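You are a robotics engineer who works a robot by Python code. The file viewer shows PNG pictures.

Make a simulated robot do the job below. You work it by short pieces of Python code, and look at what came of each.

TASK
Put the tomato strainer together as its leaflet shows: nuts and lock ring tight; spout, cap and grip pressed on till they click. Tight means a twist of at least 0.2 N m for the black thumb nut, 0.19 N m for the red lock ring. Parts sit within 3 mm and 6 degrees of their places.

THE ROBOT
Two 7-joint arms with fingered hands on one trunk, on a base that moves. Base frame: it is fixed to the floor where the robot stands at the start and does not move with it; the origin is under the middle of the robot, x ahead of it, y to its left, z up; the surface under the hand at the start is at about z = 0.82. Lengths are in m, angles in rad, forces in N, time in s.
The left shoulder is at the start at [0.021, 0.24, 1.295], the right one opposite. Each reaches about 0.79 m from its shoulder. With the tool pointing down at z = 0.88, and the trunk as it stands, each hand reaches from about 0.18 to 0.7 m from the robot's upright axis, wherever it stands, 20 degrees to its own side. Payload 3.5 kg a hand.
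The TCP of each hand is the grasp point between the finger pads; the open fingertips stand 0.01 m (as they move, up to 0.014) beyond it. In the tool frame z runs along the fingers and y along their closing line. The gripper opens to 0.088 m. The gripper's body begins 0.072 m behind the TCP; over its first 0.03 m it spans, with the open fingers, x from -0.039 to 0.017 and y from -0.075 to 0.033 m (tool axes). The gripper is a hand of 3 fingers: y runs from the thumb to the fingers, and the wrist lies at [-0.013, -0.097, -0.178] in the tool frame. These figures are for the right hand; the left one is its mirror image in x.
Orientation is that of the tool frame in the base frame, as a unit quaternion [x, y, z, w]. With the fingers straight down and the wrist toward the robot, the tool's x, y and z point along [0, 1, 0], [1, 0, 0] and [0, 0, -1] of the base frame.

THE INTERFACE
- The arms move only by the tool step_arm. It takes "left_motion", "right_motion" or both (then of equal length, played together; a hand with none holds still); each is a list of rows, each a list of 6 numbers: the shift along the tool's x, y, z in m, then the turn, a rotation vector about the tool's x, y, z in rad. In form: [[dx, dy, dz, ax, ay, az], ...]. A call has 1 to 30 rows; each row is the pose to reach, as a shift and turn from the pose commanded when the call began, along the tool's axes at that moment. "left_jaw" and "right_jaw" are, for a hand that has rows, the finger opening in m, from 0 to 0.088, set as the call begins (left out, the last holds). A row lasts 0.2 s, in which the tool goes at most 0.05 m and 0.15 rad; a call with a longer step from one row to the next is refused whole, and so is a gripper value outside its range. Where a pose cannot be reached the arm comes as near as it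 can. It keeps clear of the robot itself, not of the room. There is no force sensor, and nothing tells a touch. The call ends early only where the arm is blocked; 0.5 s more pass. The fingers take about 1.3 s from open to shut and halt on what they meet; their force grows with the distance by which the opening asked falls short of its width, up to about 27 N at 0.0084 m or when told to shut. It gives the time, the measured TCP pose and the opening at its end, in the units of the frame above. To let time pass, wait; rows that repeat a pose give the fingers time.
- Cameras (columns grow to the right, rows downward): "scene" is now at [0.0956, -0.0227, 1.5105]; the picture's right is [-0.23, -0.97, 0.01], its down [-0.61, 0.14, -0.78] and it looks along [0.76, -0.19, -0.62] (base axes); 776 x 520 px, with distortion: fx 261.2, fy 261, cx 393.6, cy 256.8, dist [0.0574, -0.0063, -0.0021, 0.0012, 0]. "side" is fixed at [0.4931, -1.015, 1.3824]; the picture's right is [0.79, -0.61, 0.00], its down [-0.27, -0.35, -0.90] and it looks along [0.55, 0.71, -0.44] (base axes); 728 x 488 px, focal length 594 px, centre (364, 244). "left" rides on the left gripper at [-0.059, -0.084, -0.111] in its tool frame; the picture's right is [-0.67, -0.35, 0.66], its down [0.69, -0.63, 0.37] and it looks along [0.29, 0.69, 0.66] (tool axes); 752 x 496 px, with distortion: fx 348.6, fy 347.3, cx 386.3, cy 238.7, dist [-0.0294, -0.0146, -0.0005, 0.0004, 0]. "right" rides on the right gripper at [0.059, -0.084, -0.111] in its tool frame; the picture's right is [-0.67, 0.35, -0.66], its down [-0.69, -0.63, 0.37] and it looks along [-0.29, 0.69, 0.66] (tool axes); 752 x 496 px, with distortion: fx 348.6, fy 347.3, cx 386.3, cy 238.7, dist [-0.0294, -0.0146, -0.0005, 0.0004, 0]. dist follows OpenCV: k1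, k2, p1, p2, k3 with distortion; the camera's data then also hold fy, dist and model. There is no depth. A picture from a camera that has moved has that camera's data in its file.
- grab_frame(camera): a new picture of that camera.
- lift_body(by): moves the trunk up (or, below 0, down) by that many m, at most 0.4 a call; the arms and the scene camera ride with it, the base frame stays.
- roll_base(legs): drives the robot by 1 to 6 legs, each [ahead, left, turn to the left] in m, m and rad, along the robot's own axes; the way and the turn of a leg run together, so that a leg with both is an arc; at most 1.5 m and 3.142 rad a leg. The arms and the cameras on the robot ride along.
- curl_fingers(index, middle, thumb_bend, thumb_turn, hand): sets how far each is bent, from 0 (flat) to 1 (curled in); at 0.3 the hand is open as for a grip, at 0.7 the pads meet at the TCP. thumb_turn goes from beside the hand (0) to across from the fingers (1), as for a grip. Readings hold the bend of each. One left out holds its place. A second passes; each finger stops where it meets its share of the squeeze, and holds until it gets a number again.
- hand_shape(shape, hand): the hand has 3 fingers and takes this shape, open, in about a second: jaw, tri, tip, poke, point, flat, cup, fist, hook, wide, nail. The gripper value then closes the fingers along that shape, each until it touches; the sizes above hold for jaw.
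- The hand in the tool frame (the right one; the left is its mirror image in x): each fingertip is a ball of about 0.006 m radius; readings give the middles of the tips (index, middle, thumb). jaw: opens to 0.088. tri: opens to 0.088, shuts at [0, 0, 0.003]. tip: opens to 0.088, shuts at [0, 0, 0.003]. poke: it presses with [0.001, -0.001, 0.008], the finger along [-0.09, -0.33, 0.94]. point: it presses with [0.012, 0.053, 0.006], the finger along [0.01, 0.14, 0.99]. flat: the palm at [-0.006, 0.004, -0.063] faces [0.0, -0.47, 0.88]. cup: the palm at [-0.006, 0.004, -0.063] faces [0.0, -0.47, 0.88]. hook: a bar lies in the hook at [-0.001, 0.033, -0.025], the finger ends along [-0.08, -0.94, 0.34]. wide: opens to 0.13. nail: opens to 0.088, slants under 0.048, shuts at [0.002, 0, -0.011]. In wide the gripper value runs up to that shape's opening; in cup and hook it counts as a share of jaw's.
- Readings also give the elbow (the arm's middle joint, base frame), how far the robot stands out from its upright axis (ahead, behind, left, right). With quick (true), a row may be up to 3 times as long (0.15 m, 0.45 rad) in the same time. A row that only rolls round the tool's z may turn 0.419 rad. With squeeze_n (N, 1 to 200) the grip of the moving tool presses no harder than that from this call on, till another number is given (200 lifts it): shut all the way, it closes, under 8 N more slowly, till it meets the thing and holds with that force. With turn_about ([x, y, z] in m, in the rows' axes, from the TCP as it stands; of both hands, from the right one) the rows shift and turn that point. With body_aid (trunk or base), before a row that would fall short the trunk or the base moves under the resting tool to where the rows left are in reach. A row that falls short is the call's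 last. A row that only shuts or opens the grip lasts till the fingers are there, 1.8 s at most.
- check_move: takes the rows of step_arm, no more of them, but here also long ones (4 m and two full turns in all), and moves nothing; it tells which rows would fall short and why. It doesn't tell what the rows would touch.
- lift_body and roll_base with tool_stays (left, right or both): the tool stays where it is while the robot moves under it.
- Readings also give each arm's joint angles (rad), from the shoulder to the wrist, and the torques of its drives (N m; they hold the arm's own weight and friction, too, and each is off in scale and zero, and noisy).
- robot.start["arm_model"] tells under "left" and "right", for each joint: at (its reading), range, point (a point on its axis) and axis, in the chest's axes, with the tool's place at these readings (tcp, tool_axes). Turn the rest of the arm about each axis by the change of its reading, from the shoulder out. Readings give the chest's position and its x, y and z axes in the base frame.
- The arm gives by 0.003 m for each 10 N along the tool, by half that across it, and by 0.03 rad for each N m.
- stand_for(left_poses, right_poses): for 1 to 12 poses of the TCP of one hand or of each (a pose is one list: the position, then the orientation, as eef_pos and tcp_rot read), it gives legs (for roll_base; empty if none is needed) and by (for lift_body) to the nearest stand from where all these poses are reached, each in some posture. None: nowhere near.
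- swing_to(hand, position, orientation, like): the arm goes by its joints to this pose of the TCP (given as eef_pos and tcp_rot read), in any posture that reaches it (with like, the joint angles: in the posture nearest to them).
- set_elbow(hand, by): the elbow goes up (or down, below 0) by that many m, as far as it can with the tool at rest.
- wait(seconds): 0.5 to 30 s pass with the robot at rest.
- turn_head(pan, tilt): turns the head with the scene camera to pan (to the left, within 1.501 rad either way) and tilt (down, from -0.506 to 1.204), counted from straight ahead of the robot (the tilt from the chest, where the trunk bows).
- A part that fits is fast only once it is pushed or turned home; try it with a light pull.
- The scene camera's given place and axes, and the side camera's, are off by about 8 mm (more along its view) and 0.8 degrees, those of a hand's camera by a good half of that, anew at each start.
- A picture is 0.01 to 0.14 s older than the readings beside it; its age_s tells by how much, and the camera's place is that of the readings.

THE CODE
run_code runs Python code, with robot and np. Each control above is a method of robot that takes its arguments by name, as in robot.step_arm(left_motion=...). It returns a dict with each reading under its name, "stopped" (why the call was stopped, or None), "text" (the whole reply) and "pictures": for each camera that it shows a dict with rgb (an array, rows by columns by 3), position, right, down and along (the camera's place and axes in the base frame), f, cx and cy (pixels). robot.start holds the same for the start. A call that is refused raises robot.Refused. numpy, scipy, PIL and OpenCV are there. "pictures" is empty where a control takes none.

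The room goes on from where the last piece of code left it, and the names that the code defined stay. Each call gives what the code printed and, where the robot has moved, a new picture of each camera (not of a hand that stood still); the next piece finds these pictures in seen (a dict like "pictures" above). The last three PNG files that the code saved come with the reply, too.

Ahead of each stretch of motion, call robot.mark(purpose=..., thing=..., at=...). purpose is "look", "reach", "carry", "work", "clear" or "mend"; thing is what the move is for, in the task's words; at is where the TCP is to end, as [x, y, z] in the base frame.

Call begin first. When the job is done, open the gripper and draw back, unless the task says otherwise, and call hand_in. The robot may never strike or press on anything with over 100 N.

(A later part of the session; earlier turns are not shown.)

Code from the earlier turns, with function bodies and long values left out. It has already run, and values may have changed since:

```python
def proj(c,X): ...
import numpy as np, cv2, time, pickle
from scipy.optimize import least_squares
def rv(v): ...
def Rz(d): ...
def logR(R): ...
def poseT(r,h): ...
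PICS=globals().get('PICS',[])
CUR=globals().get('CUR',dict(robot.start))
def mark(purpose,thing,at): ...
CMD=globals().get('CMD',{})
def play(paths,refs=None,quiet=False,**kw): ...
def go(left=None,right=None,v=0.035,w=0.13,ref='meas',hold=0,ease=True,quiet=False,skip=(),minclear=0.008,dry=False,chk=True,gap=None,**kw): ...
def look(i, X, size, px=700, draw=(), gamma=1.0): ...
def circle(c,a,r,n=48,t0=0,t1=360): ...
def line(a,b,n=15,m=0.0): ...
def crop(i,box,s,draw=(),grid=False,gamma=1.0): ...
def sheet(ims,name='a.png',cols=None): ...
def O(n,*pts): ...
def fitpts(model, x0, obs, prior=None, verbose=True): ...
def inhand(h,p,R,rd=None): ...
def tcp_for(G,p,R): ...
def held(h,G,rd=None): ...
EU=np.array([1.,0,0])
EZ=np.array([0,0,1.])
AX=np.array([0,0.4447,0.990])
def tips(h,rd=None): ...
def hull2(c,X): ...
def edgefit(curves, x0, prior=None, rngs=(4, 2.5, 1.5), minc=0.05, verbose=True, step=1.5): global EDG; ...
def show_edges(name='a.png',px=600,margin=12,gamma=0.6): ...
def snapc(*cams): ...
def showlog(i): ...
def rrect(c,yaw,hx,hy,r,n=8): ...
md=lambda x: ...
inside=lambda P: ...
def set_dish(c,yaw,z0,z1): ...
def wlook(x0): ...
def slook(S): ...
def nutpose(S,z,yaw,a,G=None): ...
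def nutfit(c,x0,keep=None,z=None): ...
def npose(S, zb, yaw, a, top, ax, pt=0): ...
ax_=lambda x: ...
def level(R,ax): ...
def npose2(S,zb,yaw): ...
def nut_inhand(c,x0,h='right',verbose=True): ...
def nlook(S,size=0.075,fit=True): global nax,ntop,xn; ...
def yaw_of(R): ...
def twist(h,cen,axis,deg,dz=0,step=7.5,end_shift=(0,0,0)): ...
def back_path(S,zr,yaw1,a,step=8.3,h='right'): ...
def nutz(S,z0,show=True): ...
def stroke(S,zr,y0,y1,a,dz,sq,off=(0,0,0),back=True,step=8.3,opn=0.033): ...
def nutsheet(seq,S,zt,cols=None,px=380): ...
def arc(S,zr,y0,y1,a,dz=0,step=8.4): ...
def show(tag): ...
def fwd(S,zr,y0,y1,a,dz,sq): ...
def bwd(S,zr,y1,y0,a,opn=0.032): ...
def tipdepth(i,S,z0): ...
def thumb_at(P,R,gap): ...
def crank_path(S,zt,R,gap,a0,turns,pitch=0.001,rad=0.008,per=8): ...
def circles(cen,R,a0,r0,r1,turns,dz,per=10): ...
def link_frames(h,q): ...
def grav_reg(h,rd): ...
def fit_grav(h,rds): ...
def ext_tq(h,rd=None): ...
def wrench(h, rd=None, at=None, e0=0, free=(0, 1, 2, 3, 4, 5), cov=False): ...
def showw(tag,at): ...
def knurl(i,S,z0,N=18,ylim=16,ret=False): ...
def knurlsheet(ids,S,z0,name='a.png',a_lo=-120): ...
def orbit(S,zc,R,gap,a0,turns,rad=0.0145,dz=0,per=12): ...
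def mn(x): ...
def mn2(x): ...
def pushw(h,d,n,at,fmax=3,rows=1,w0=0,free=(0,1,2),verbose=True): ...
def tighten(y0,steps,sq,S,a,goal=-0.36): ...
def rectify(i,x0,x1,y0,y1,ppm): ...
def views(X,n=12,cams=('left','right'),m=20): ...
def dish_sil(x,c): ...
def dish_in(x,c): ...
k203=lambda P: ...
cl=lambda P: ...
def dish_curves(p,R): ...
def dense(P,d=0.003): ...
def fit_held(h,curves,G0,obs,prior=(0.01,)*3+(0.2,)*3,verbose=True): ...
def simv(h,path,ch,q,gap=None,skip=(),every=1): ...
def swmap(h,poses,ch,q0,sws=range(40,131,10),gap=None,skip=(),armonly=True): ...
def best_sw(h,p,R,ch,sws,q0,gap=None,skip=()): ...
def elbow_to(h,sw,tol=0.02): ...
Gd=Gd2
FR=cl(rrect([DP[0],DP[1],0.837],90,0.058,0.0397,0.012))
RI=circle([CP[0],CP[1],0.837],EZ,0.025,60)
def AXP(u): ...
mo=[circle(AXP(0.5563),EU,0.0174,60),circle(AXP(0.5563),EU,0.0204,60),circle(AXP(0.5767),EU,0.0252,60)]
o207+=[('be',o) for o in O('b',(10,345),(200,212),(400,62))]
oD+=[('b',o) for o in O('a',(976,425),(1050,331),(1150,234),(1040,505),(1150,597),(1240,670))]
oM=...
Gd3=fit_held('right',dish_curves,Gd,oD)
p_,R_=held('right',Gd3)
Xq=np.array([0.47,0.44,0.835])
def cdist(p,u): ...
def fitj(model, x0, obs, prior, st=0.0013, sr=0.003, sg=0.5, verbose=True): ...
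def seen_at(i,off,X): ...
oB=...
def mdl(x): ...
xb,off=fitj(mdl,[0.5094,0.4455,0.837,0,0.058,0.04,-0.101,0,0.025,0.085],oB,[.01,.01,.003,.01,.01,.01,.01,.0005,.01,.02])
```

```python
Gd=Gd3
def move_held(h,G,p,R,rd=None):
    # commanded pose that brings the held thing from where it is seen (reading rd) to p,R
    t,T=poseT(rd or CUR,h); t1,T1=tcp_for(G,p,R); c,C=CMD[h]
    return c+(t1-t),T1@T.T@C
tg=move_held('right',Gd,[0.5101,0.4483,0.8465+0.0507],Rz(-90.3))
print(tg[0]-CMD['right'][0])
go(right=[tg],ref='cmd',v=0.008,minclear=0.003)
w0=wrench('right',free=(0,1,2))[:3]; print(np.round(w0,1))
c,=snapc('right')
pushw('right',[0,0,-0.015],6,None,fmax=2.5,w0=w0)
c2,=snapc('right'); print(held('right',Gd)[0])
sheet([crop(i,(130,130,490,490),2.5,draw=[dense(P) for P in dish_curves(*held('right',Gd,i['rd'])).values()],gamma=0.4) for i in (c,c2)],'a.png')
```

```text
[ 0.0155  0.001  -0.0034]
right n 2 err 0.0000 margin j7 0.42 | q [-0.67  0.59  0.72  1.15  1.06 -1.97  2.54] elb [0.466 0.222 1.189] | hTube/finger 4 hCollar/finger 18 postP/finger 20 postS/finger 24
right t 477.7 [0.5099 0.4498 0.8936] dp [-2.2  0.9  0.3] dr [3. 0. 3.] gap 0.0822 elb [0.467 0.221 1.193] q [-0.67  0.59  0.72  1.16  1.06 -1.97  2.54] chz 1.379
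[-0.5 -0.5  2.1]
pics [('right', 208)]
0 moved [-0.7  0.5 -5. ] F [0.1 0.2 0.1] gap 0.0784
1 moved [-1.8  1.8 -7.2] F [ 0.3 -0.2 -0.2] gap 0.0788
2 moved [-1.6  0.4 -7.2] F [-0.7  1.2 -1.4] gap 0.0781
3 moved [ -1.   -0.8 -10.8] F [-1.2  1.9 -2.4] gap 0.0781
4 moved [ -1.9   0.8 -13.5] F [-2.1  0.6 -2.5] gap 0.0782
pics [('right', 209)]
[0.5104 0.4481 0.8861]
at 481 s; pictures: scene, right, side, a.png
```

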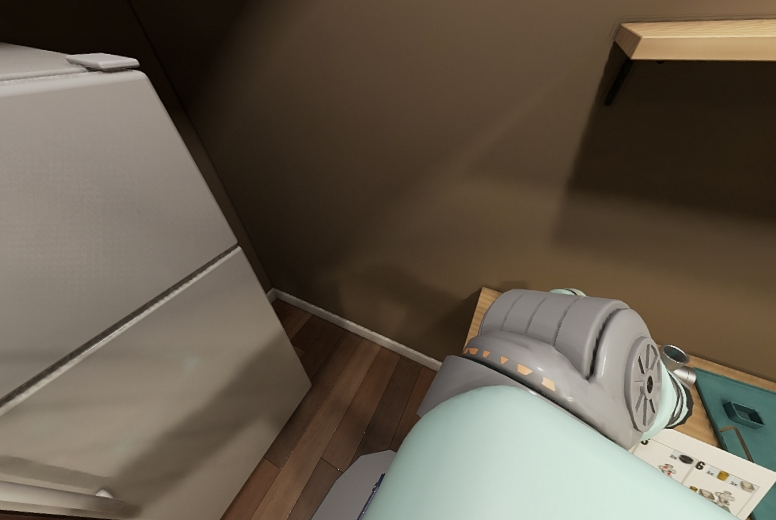

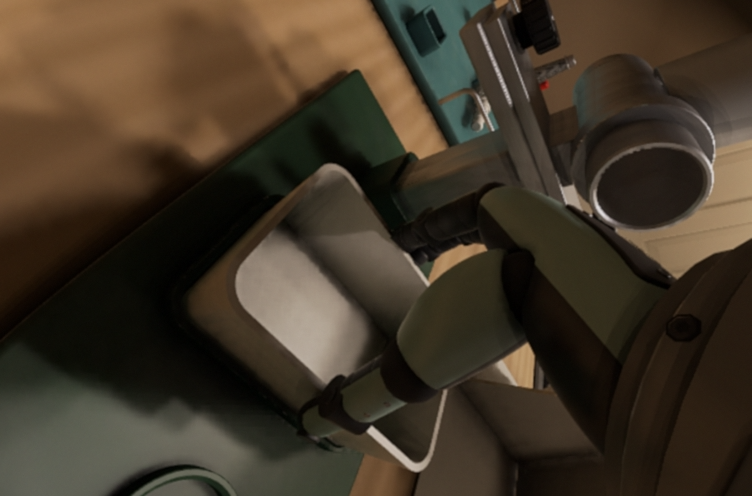

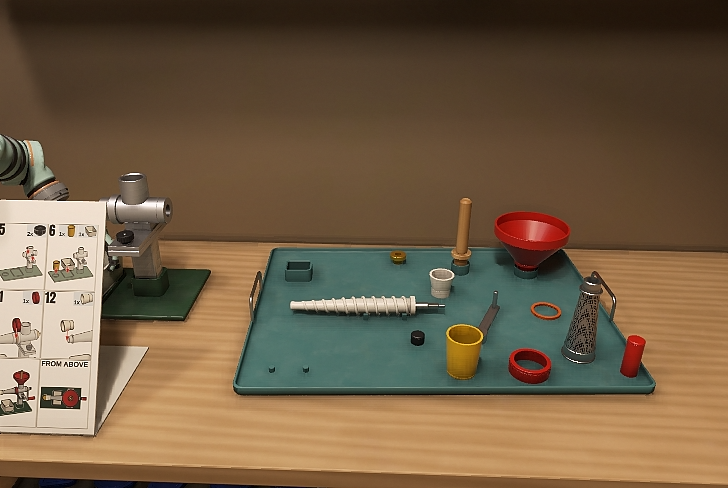

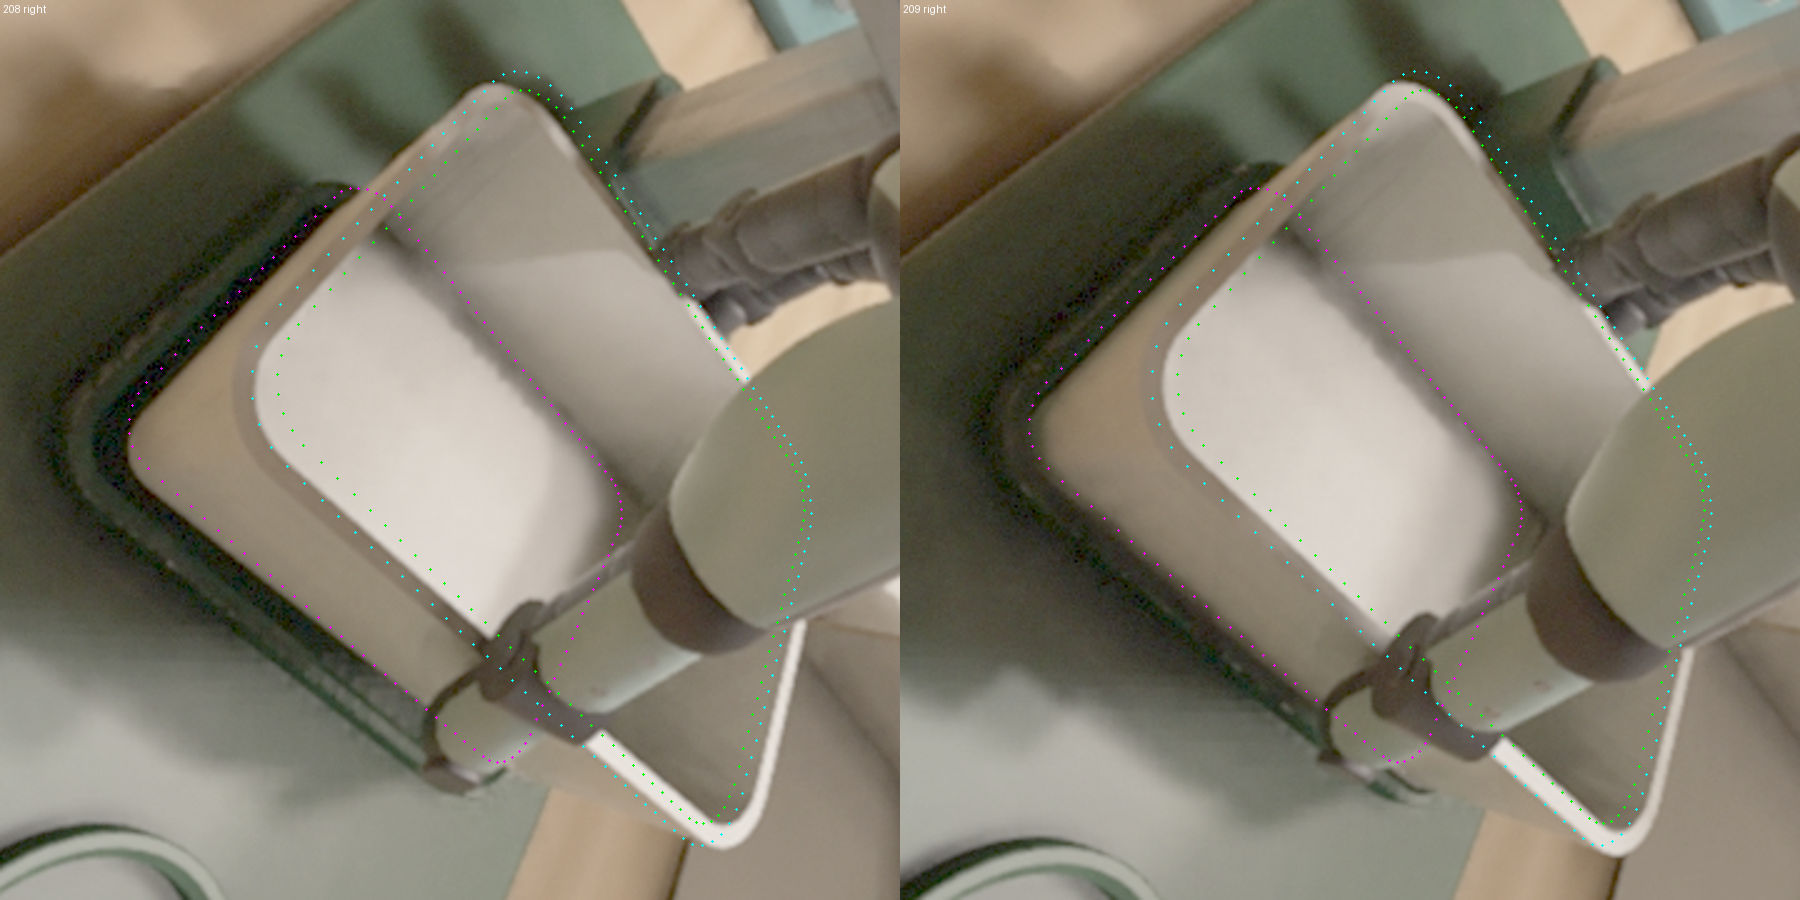

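```python
oD=[('o',o) for o in O('a',(1142,385),(1168,316),(1375,93),(1405,80),(1445,102),(1500,186),(1600,314),(1190,476),(1300,576),(1560,815),(1615,857),(1655,820),(1683,700))]
oD+=[('i',o) for o in O('a',(1162,385),(1190,319),(1200,455),(1300,551),(1560,790),(1615,832),(1662,700))]
oD+=[('b',o) for o in O('a',(1045,435),(1120,342),(1120,524),(1220,612))]
G4=fit_held('right',dish_curves,Gd,oD)
oF=[('fr',o) for o in O('a',(1010,440),(1060,335),(1160,240),(1235,175),(1080,535),(1230,683),(1290,722),(1405,800))]+[('ri',o) for o in O('a',(920,885),(1030,843),(1110,865),(1140,890))]+[('be',o) for o in O('a',(920,245),(1100,110),(1220,20))]
_,off=fitj(mdl,xb,oF,[1e-5]*10,st=0.003); print(seen_at(209,off,xb[:3]))
```

```text
fit [-0.0009  0.0004  0.0016 -0.0059 -0.0784  0.0258] sd [0.11 0.1  0.22 2.69 2.74 2.13] res [-1.6 -2.5  3.4  3.3  0.4 -3.2 -1.1 -0.5 -0.7 -0.3  1.5  1.7 -0.5  0.8  0.5  0.9  1.6  0.3  0.3 -4.4 -0.1 -0.5 -1.2 -0.5]
in hand [-0.0039 -0.0002 -0.0032] world [0.5108 0.4469 0.8848] axes [[-0.032, -0.996, 0.079], [0.999, -0.031, 0.017], [-0.014, 0.079, 0.997]]
fit [ 0.5088  0.4469  0.8397 -0.0036  0.0596  0.0394 -0.0996  0.      0.0248  0.0831] sd [0.01 0.01 0.01 0.01 0.01 0.01 0.01 0.01 0.01 0.01] rms 3.75 max 10.0
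{209: [1.5, 1.2, -2.8, 0.7, 1.1, 0.6]}
[0.5103 0.4482 0.8368]
at 481 s; pictures: none, as the robot has not moved
```

```python
M=mdl(xb); S_=lambda X:np.array([seen_at(209,off,x) for x in X])
dr=[dense(P) for P in dish_curves(*held('right',G4,PICS[209]['rd'])).values()]+[S_(dense(M['fr'])),S_(M['ri'])]
sheet([crop(209,(140,140,470,490),2.9,draw=dr,gamma=0.4),crop(209,(140,140,470,490),2.9,gamma=0.35)],'a.png')
print(CUR['right_fingertips'])
```

```text
[[0.0051, 0.0464, 0.0034], [-0.0094, 0.0421, 0.0039], [-0.0009, -0.0498, 0.0007]]
at 481 s; pictures: a.png
```

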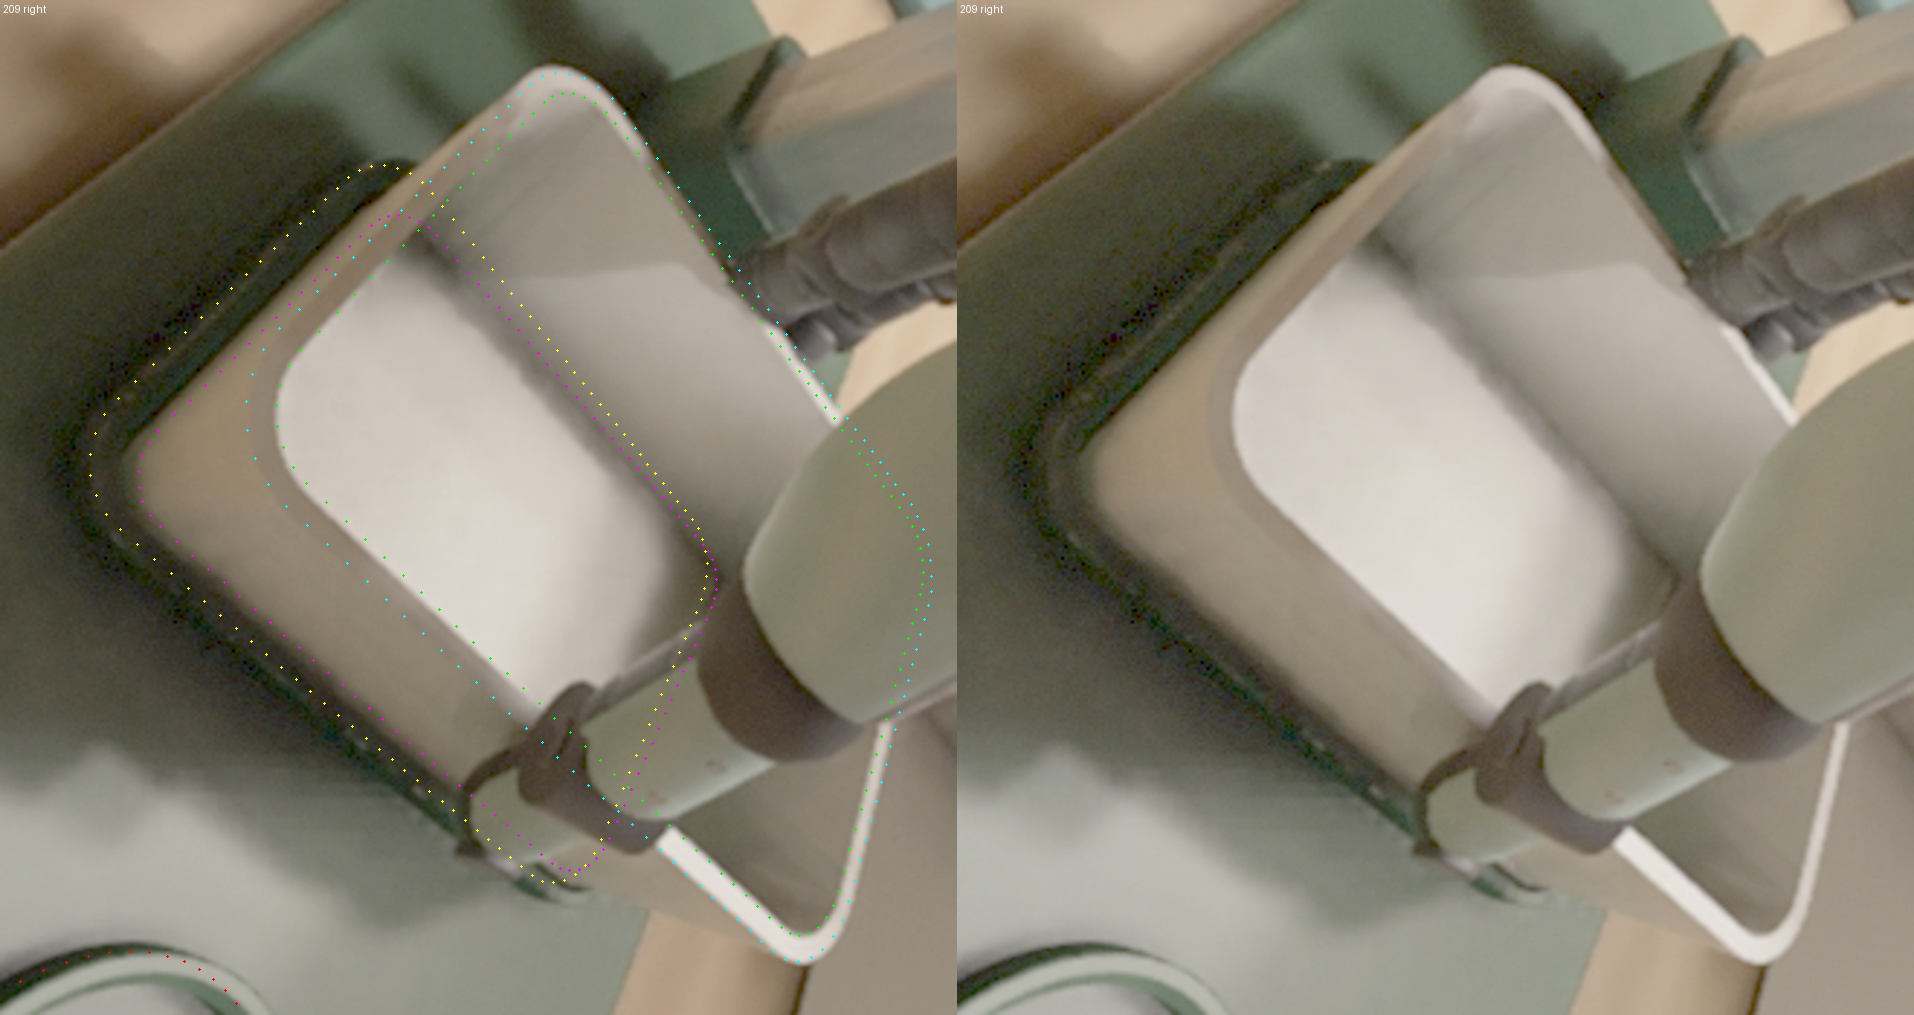

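```python
oD=[('o',o) for o in O('a',(1208,400),(1235,335),(1330,228),(1470,92),(1510,63),(1560,88),(1600,145),(1760,358),(1240,505),(1700,918),(1760,965),(1805,915),(1835,780))]
oD+=[('i',o) for o in O('a',(1232,410),(1260,345),(1330,272),(1260,490),(1400,638),(1480,710),(1700,889),(1762,935),(1815,790),(1520,88))]
oD+=[('b',o) for o in O('a',(1200,342),(1300,237),(1092,470))]
G4=fit_held('right',dish_curves,Gd,oD)
oF=[('fr',o) for o in O('a',(1100,382),(1180,298),(1260,219),(1325,167),(1047,460),(1075,535),(1310,742),(1378,792),(1530,897))]+[('ri',o) for o in O('a',(1000,984),(1090,959),(1170,977))]+[('be',o) for o in O('a',(980,232),(1150,105),(1270,20))]
xb2,off=fitj(mdl,xb,oF,[1e-5]*10,st=0.003); print(seen_at(209,off,xb[:3]))
x,_=fitj(mdl,xb,oF,[0.005,0.005,0.005,0.001,0.002,0.002,0.002,0.002,0.001,0.002],st=1e-5)
```

```text
fit [-0.0002 -0.0005  0.0003  0.0046 -0.0628  0.0052] sd [0.08 0.12 0.17 3.25 2.32 2.21] res [-1.9 -0.9  1.5 -0.1  1.5  0.3 -1.1  0.1 -1.6 -0.8  1.4  0.7 -0.7 -0.1  1.   0.6  0.4  5.4  5.2 -0.2  0.  -2.6 -0.  -0.9  0.4 -2.5]
in hand [-0.0032 -0.0012 -0.0045] world [0.5099 0.4479 0.8859] axes [[-0.013, -0.998, 0.063], [1.0, -0.013, 0.001], [-0.001, 0.063, 0.998]]
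fit [ 0.5088  0.4469  0.8397 -0.0036  0.0596  0.0394 -0.0996  0.      0.0248  0.0831] sd [0.01 0.01 0.01 0.01 0.01 0.01 0.01 0.01 0.01 0.01] rms 1.68 max 4.0
{209: [0.3, 1.6, -0.8, -0.3, 0.7, -0.6]}
[0.509  0.4484 0.8389]
fit [ 0.5085  0.4484  0.8409 -0.0039  0.0597  0.0397 -0.0981 -0.0004  0.0251  0.0832] sd [1.2  1.26 1.91 0.93 0.77 0.6  1.18 0.61 0.83 1.08] rms 0.78 max 1.9
{209: [-0.0, 0.0, 0.0, 1.4, 0.8, -1.4]}
at 481 s; pictures: none, as the robot has not moved
```

```python
Gd=G4
tg=move_held('right',Gd,[0.5092,0.4490,0.8345+0.0507],Rz(-90.4)); print(tg[0]-CMD['right'][0])
go(right=[tg],ref='cmd',v=0.003,w=0.025,minclear=0.002)
print(np.round(wrench('right',free=(0,1,2))[:3]-w0,1))
c,=snapc('right')
sheet([crop(c,(140,140,470,490),2.9,draw=[dense(P) for P in dish_curves(*held('right',Gd,c['rd'])).values()],gamma=0.4),crop(c,(140,140,470,490),2.9,gamma=0.35)],'a.png')
```

```text
[-0.0007  0.0014 -0.0005]
right n 4 err 0.0000 margin j7 0.46 | q [-0.67  0.57  0.69  1.15  0.99 -1.86  2.54] elb [0.466 0.216 1.186] | hTube/finger 9 postP/finger 23 postS/finger 24 hCollar/finger 25
right t 481.9 [0.5084 0.4508 0.8816] dp [-3.1  0.5  1.3] dr [ 0. -1. -4.] gap 0.0782 elb [0.463 0.22  1.189] q [-0.66  0.57  0.7   1.16  0.99 -1.88  2.55] chz 1.381
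[-2.8  2.9 -3.1]
pics [('right', 210)]
at 482 s; pictures: scene, right, side, a.png
```

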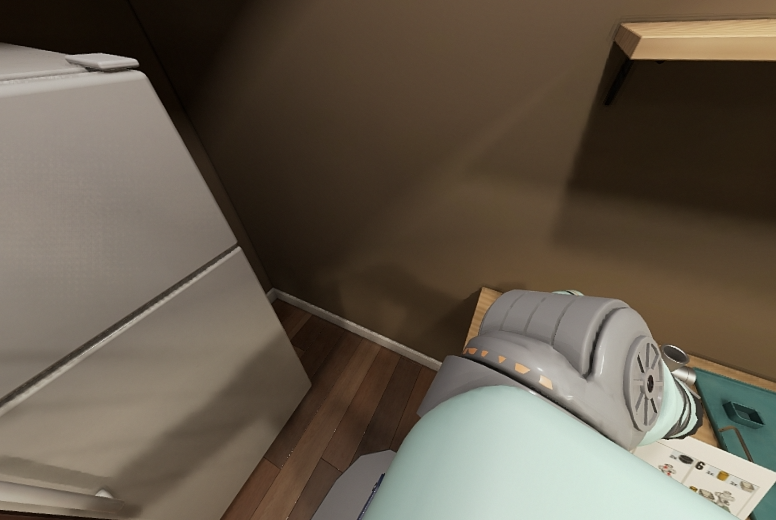

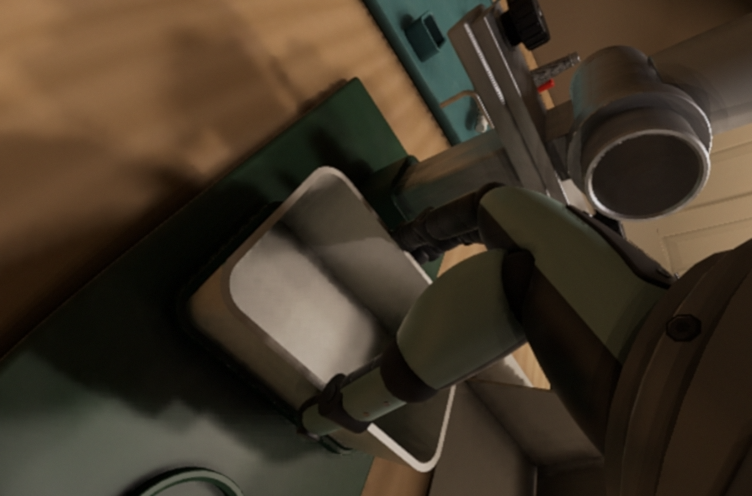

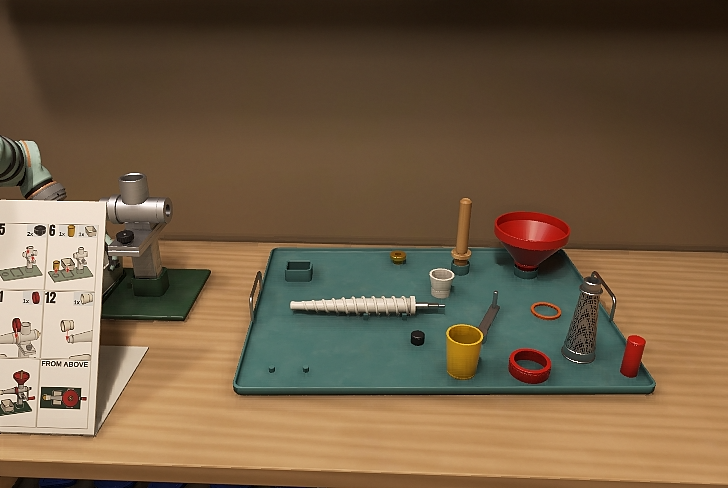

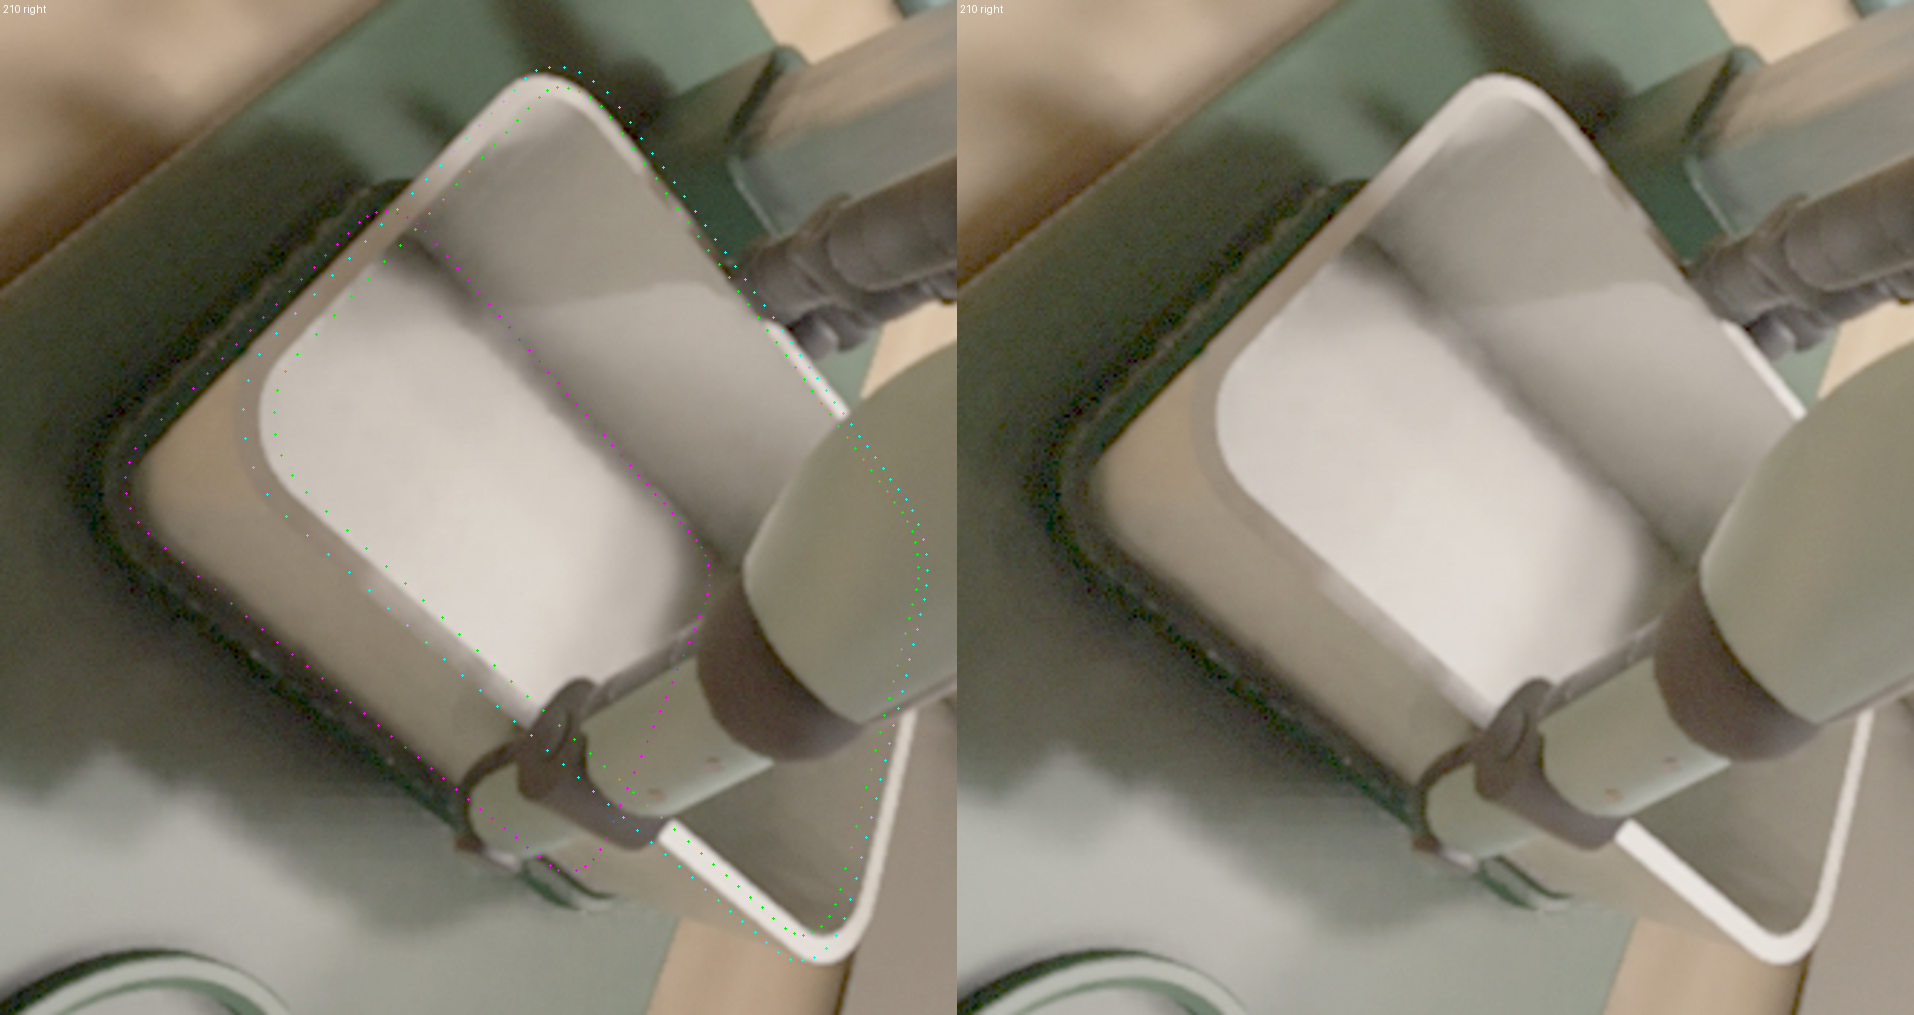

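```python
oD=[('o',o) for o in O('a',(1191,415),(1215,338),(1330,222),(1455,92),(1500,71),(1550,92),(1600,152),(1760,350),(1235,520),(1340,611),(1700,913),(1775,965),(1828,915),(1860,780))]
oD+=[('i',o) for o in O('a',(1216,412),(1245,345),(1330,268),(1260,497),(1400,629),(1480,703),(1700,881),(1778,935),(1840,790),(1510,101))]
oD+=[('b',o) for o in O('a',(1150,403),(1100,485),(1200,598),(1300,680))]
G5=fit_held('right',dish_curves,Gd,oD)
oF=[('fr',o) for o in O('a',(1100,410),(1180,328),(1260,247),(1335,185),(1070,500),(1212,655),(1348,760),(1540,900))]+[('ri',o) for o in O('a',(1010,990),(1100,965),(1190,980))]+[('be',o) for o in O('a',(980,272),(1150,143),(1300,33))]
xb2,off=fitj(mdl,xb,oF,[1e-5]*10,st=0.003); print(seen_at(210,off,xb[:3]))
```

```text
fit [ 0.0001  0.0004 -0.0002 -0.0227 -0.0692  0.0124] sd [0.08 0.1  0.18 2.7  2.53 1.96] res [-2.5 -0.1  0.6  2.5  1.  -0.1 -0.9 -1.   0.2  0.7 -0.1  0.7  1.9  0.6 -0.5  1.1 -1.3 -0.9  1.9  3.1 -0.3 -0.5 -0.7 -2.5  2.6 -0.1 -1.2 -0.8]
in hand [-0.0031 -0.0008 -0.0047] world [0.5078 0.4482 0.8855] axes [[-0.022, -0.997, 0.07], [1.0, -0.021, 0.02], [-0.018, 0.071, 0.997]]
fit [ 0.5088  0.4469  0.8397 -0.0036  0.0596  0.0394 -0.0996  0.      0.0248  0.0831] sd [0.01 0.01 0.01 0.01 0.01 0.01 0.01 0.01 0.01 0.01] rms 1.46 max 3.1
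{210: [-1.0, 0.9, -2.0, 0.5, 0.8, -3.4]}
[0.5075 0.4475 0.8376]
at 482 s; pictures: none, as the robot has not moved
```

```python
Gd=G5
p,R=CMD['right']
play({'right':[(p+[0.0005,0,0.003],R),(p+[0.001,0.002,0.004],R),(p+[0.001,0.0035,0.003],R),(p+[0.001,0.0035,0.0],R),(p+[0.001,0.003,-0.002],R)]})
print(np.round(wrench('right',free=(0,1,2))[:3]-w0,1))
c,=snapc('right')
sheet([crop(c,(140,140,470,490),2.9,draw=[dense(P) for P in dish_curves(*held('right',Gd,c['rd'])).values()],gamma=0.4),crop(c,(140,140,470,490),2.9,gamma=0.35)],'a.png')
```

```text
right t 483.1 [0.5097 0.4536 0.8807] dp [-2.8  0.3  2.4] dr [ 0. -1. -4.] gap 0.0801 elb [0.461 0.218 1.187] q [-0.66  0.58  0.7   1.14  0.99 -1.87  2.54] chz 1.379
[-2.8  4.3 -3.7]
pics [('right', 211)]
at 483 s; pictures: scene, side, a.png
```

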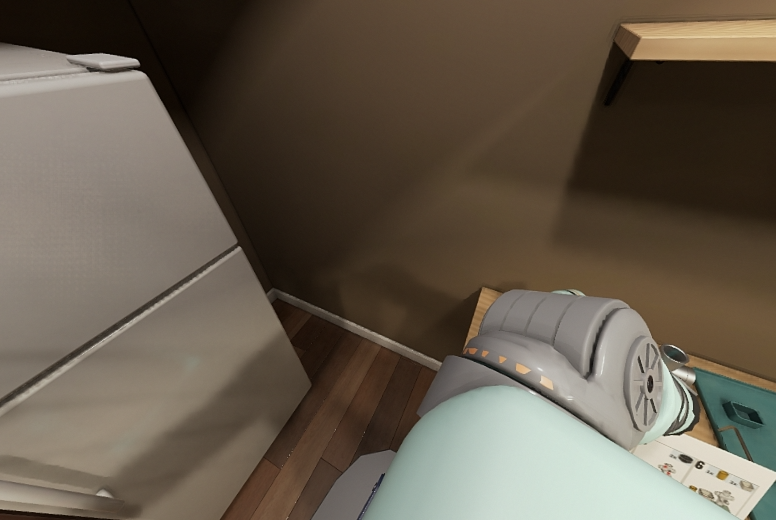

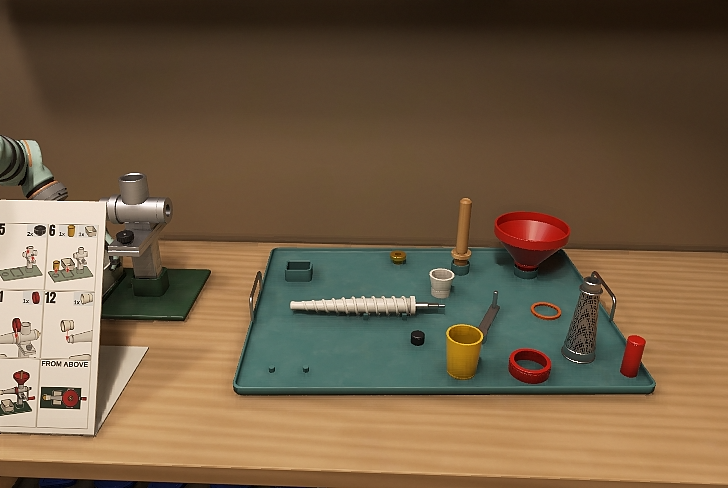

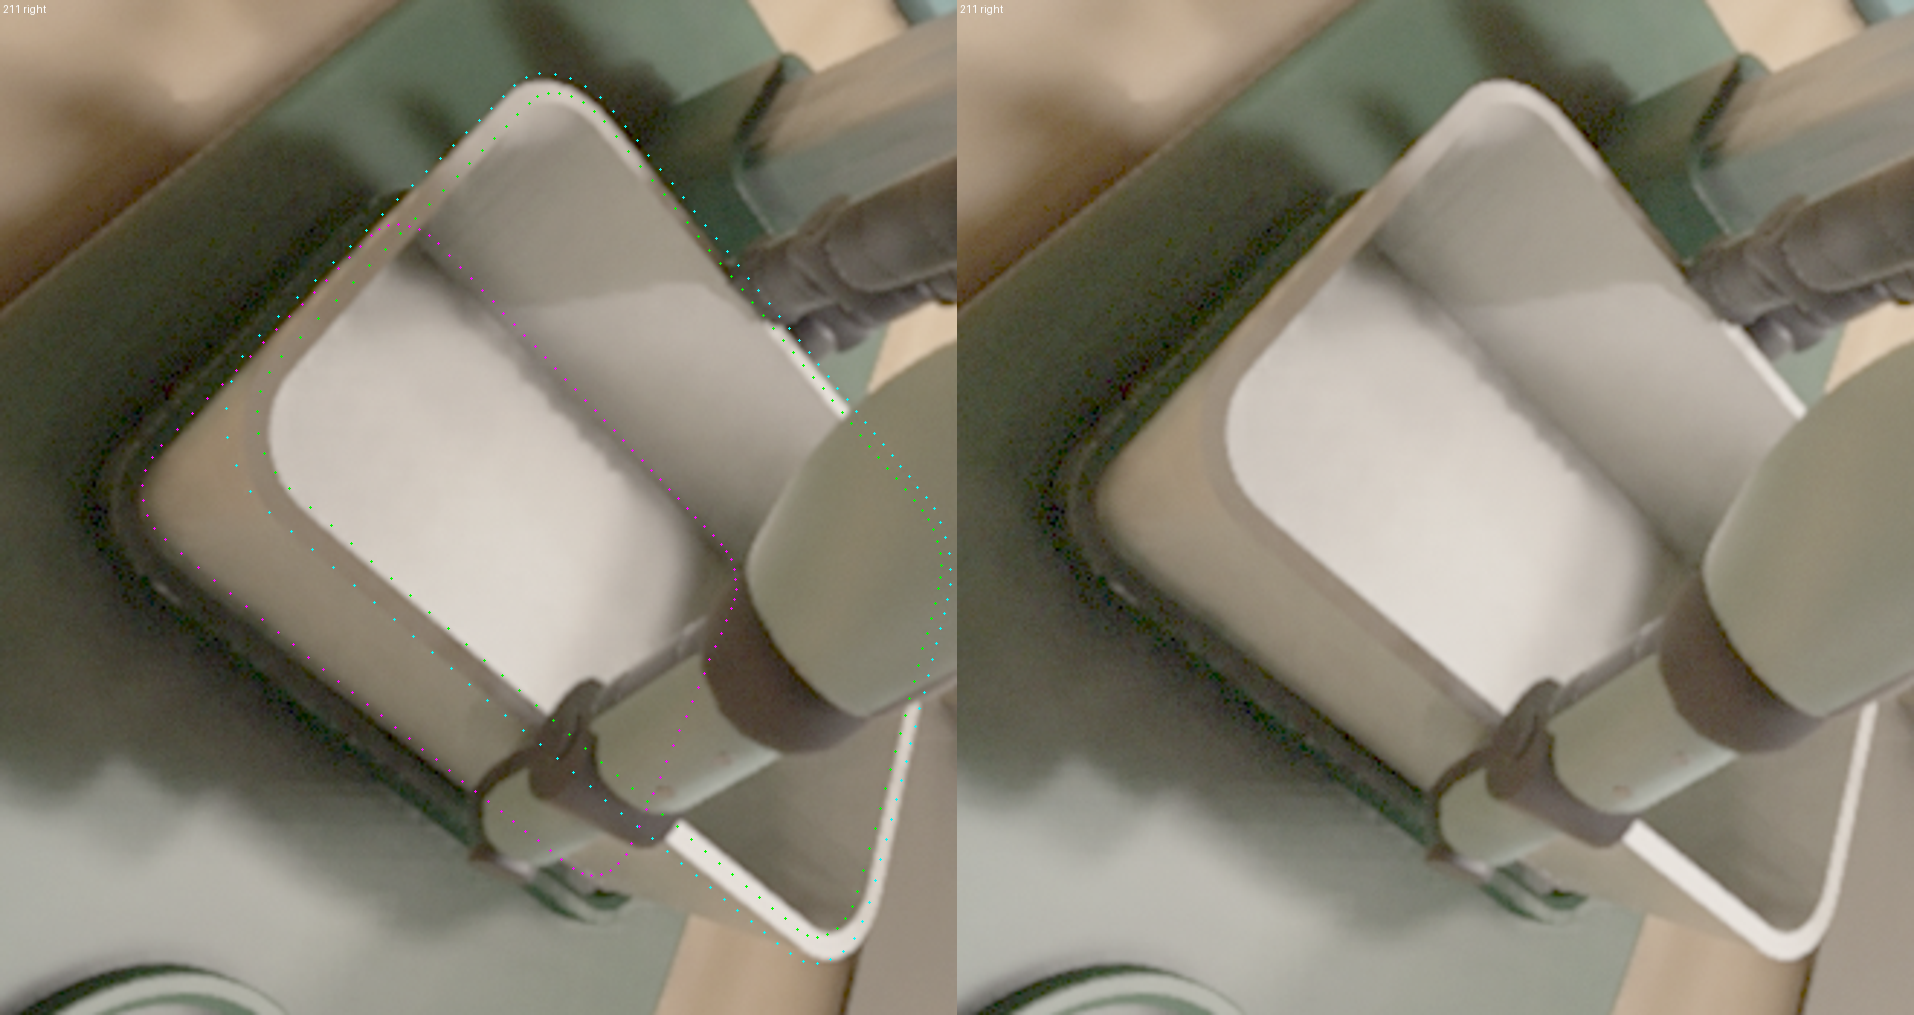

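```python
oD=[('o',o) for o in O('a',(1200,430),(1225,358),(1330,235),(1460,98),(1502,78),(1550,97),(1600,157),(1760,355),(1245,533),(1340,617),(1700,908),(1785,961),(1835,912),(1862,780))]
oD+=[('i',o) for o in O('a',(1226,430),(1255,365),(1330,284),(1265,505),(1400,627),(1480,696),(1700,876),(1785,932),(1843,790),(1510,108))]
oD+=[('b',o) for o in O('a',(1150,418),(1098,500),(1200,607),(1300,688),(1400,768))]
G5=fit_held('right',dish_curves,Gd,oD)
oF=[('fr',o) for o in O('a',(1100,440),(1180,352),(1260,270),(1335,200),(1078,510),(1125,592),(1305,742),(1500,893),(1560,912))]+[('ri',o) for o in O('a',(1010,1006),(1110,981),(1195,996))]+[('be',o) for o in O('a',(980,288),(1150,160),(1300,50))]
xb2,off=fitj(mdl,xb,oF,[1e-5]*10,st=0.003); print(seen_at(211,off,xb[:3]))
```

```text
fit [-0.0012 -0.      0.0002  0.0137  0.0167 -0.0223] sd [0.08 0.09 0.17 2.18 2.19 1.86] res [-1.5 -0.9  1.7  1.7  0.5  0.1 -0.7 -1.  -0.3  1.4  0.3  0.2  2.6  1.2  0.1  0.1 -0.3 -1.5  0.8  1.3 -0.  -1.  -0.2 -3.   1.1  0.2 -1.7 -0.7  0.1]
in hand [-0.0043 -0.0008 -0.0045] world [0.5095 0.4483 0.8864] axes [[-0.0, -0.998, 0.055], [1.0, -0.0, 0.001], [-0.001, 0.055, 0.998]]
fit [ 0.5088  0.4469  0.8397 -0.0036  0.0596  0.0394 -0.0996  0.      0.0248  0.0831] sd [0.01 0.01 0.01 0.01 0.01 0.01 0.01 0.01 0.01 0.01] rms 1.83 max 3.4
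{211: [-0.5, 0.1, -1.2, 1.0, -1.2, -7.8]}
[0.5078 0.4465 0.8385]
at 483 s; pictures: none, as the robot has not moved
```

```python
p,R=CMD['right']
mark('clear','white dish',p+[-0.04,0,0.08])
play({'right':[(p+[0.001,-0.002,0.002],R)]*2},right_jaw=0.104)
c,=snapc('right')
sheet([crop(c,(140,140,470,490),2.9,draw=[dense(P) for P in dish_curves(np.array([0.5085,0.447,0.885]),Rz(-90.3)).values()],gamma=0.4),crop(c,(140,140,470,490),2.9,gamma=0.35)],'a.png')
```

```text
right t 484.0 [0.5101 0.4534 0.8803] dp [-3.4  2.1  0. ] dr [-0.  2. -4.] gap 0.0884 elb [0.464 0.218 1.186] q [-0.66  0.57  0.7   1.15  0.99 -1.87  2.54] chz 1.380
pics [('right', 212)]
at 484 s; pictures: scene, right, side, a.png
```

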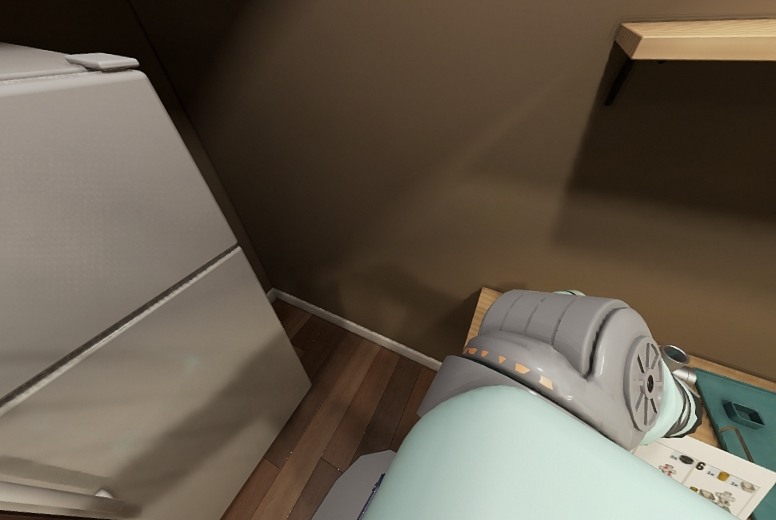

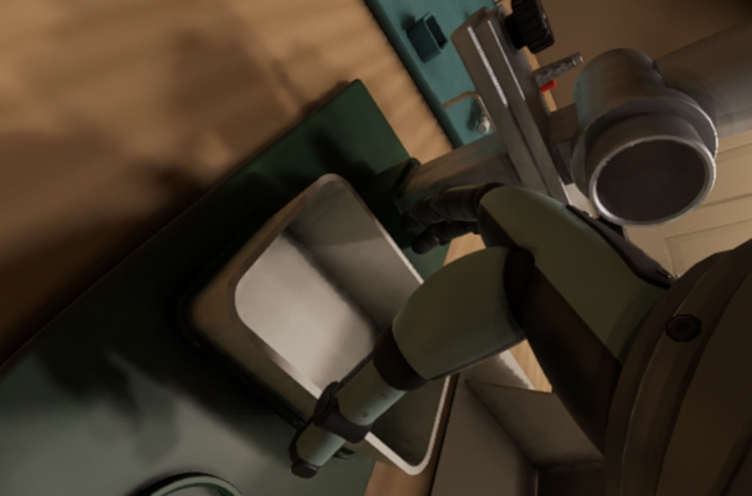

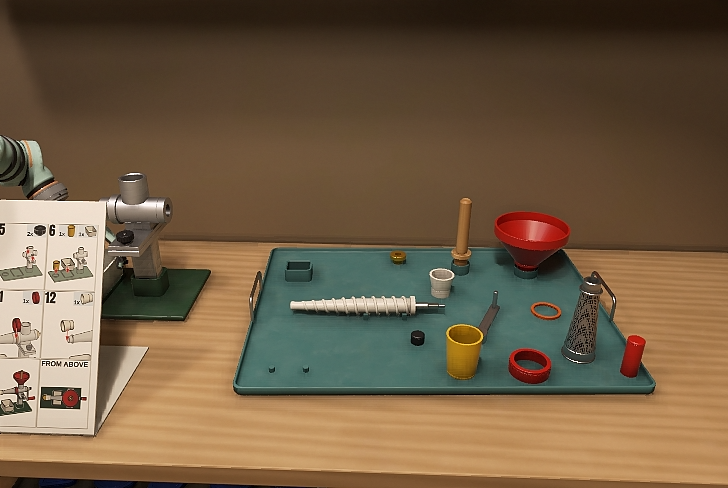

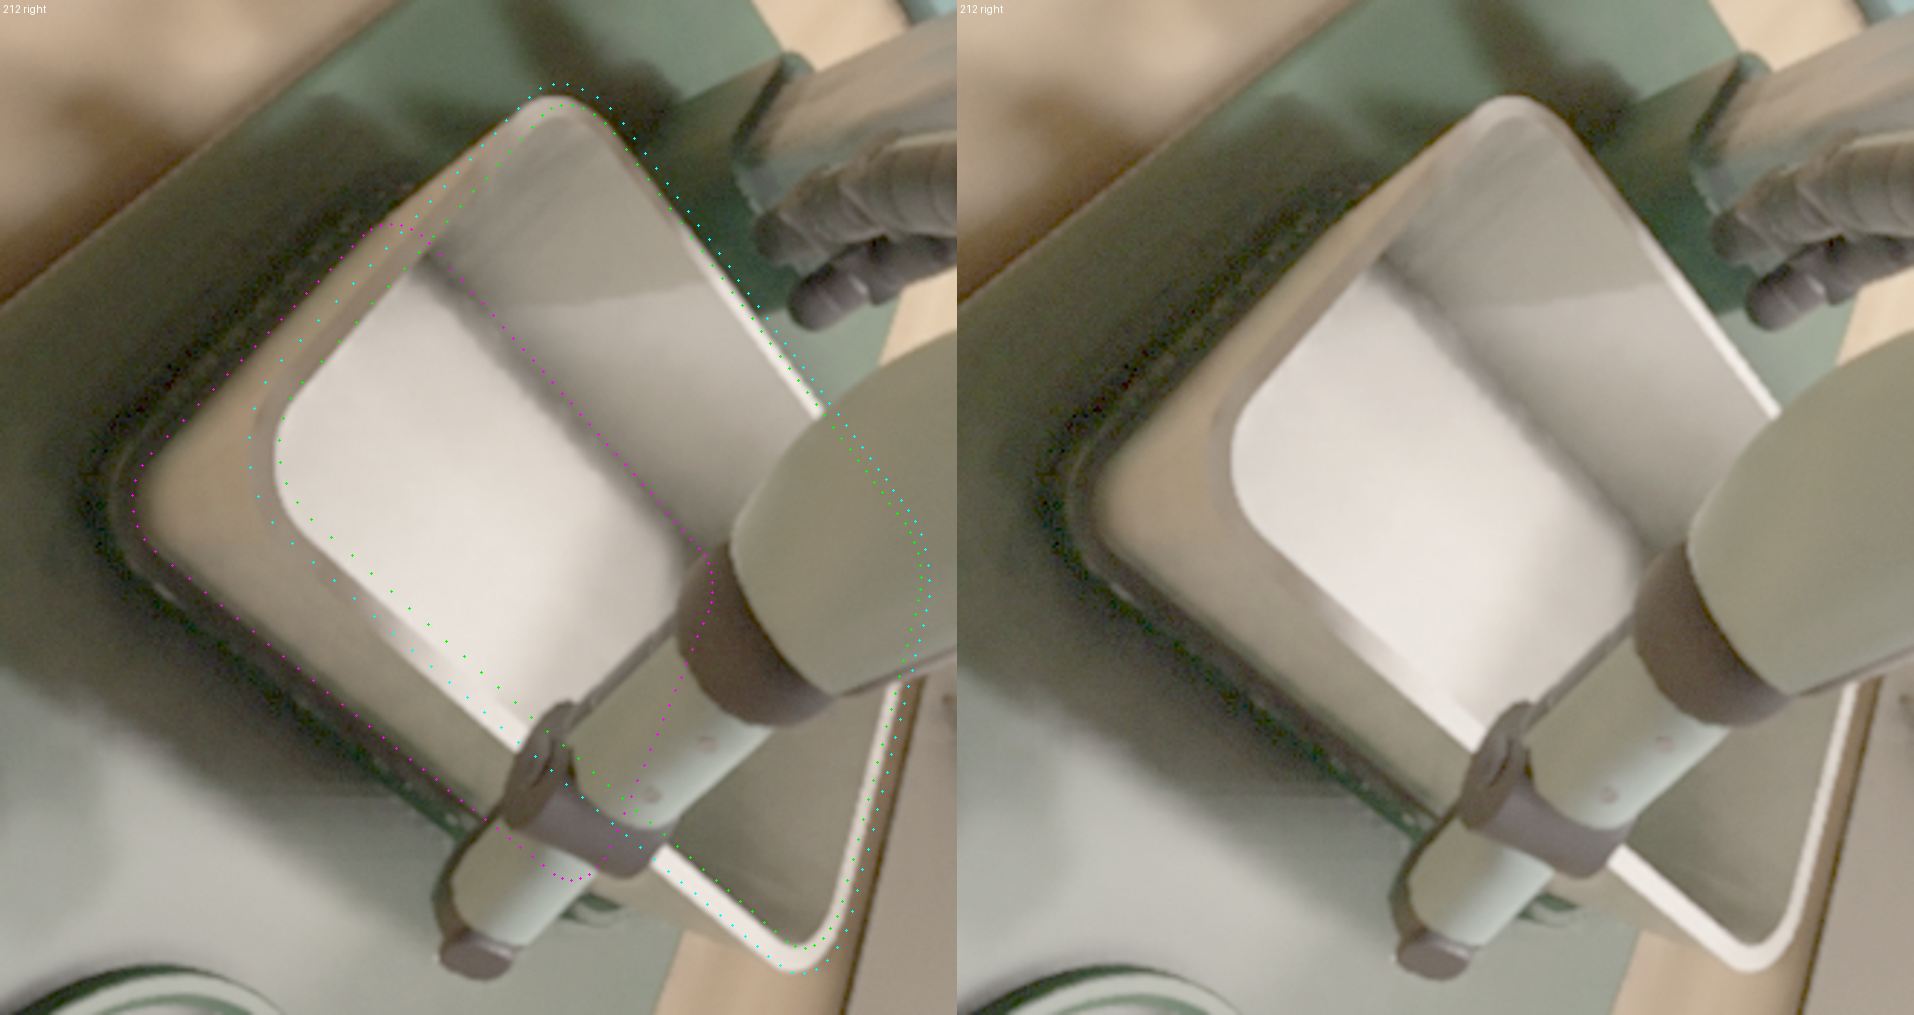

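```python
oD=[('o',o) for o in O('a',(1207,450),(1232,375),(1330,262),(1480,108),(1515,95),(1560,116),(1650,232),(1760,385),(1250,555),(1350,643),(1450,728),(1680,927),(1750,972),(1802,920),(1838,780))]
oD+=[('i',o) for o in O('a',(1231,455),(1260,390),(1330,314),(1270,535),(1400,652),(1480,721),(1680,893),(1752,944),(1818,790))]
oD+=[('b',o) for o in O('a',(1200,368),(1300,260),(1098,505),(1200,610),(1300,690))]
G5=fit_held('right',dish_curves,inhand('right',[0.5085,0.447,0.885],Rz(-90.3)),oD)
set_dish([0.5088,0.447],90,0.833,0.886)
def cup_sil(x,c): return hull2(c,np.r_[circle(x[:3],EZ,x[3],48),circle([x[0],x[1],0.8262],EZ,x[4],48)])
sd_,=snapc('side')
xc=edgefit([(i,cup_sil,None) for i in (87,89,91)],[1.150,0.2444,0.8917,0.028,0.022],rngs=(3,2,1.5),minc=0.1); show_edges('b.png')
```

```text
fit [-0.0009  0.0005  0.0029 -0.0244 -0.0058  0.0038] sd [0.07 0.09 0.19 2.8  2.16 1.83] res [-1.9  0.   2.1  1.   0.2 -0.5 -0.7 -2.  -0.7 -0.  -0.1  0.7  0.6  2.2  1.2  0.2 -0.5 -0.8  0.2  1.   0.7 -0.1 -0.4 -0.5  0.4  1.6 -0.2 -1.7 -2. ]
in hand [-0.0064 -0.0017 -0.0005] world [0.509  0.4456 0.8823] axes [[-0.005, -1.0, 0.006], [1.0, -0.005, 0.025], [-0.025, 0.006, 1.0]]
pics [('side', 213)]
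edgefit [1.1503 0.2455 0.8916 0.0257 0.0209] sd [0.11 0.05 0.06 0.05 0.07] n [129, 192, 186] med [0.32, 0.27, 0.88]
at 484 s; pictures: b.png
```

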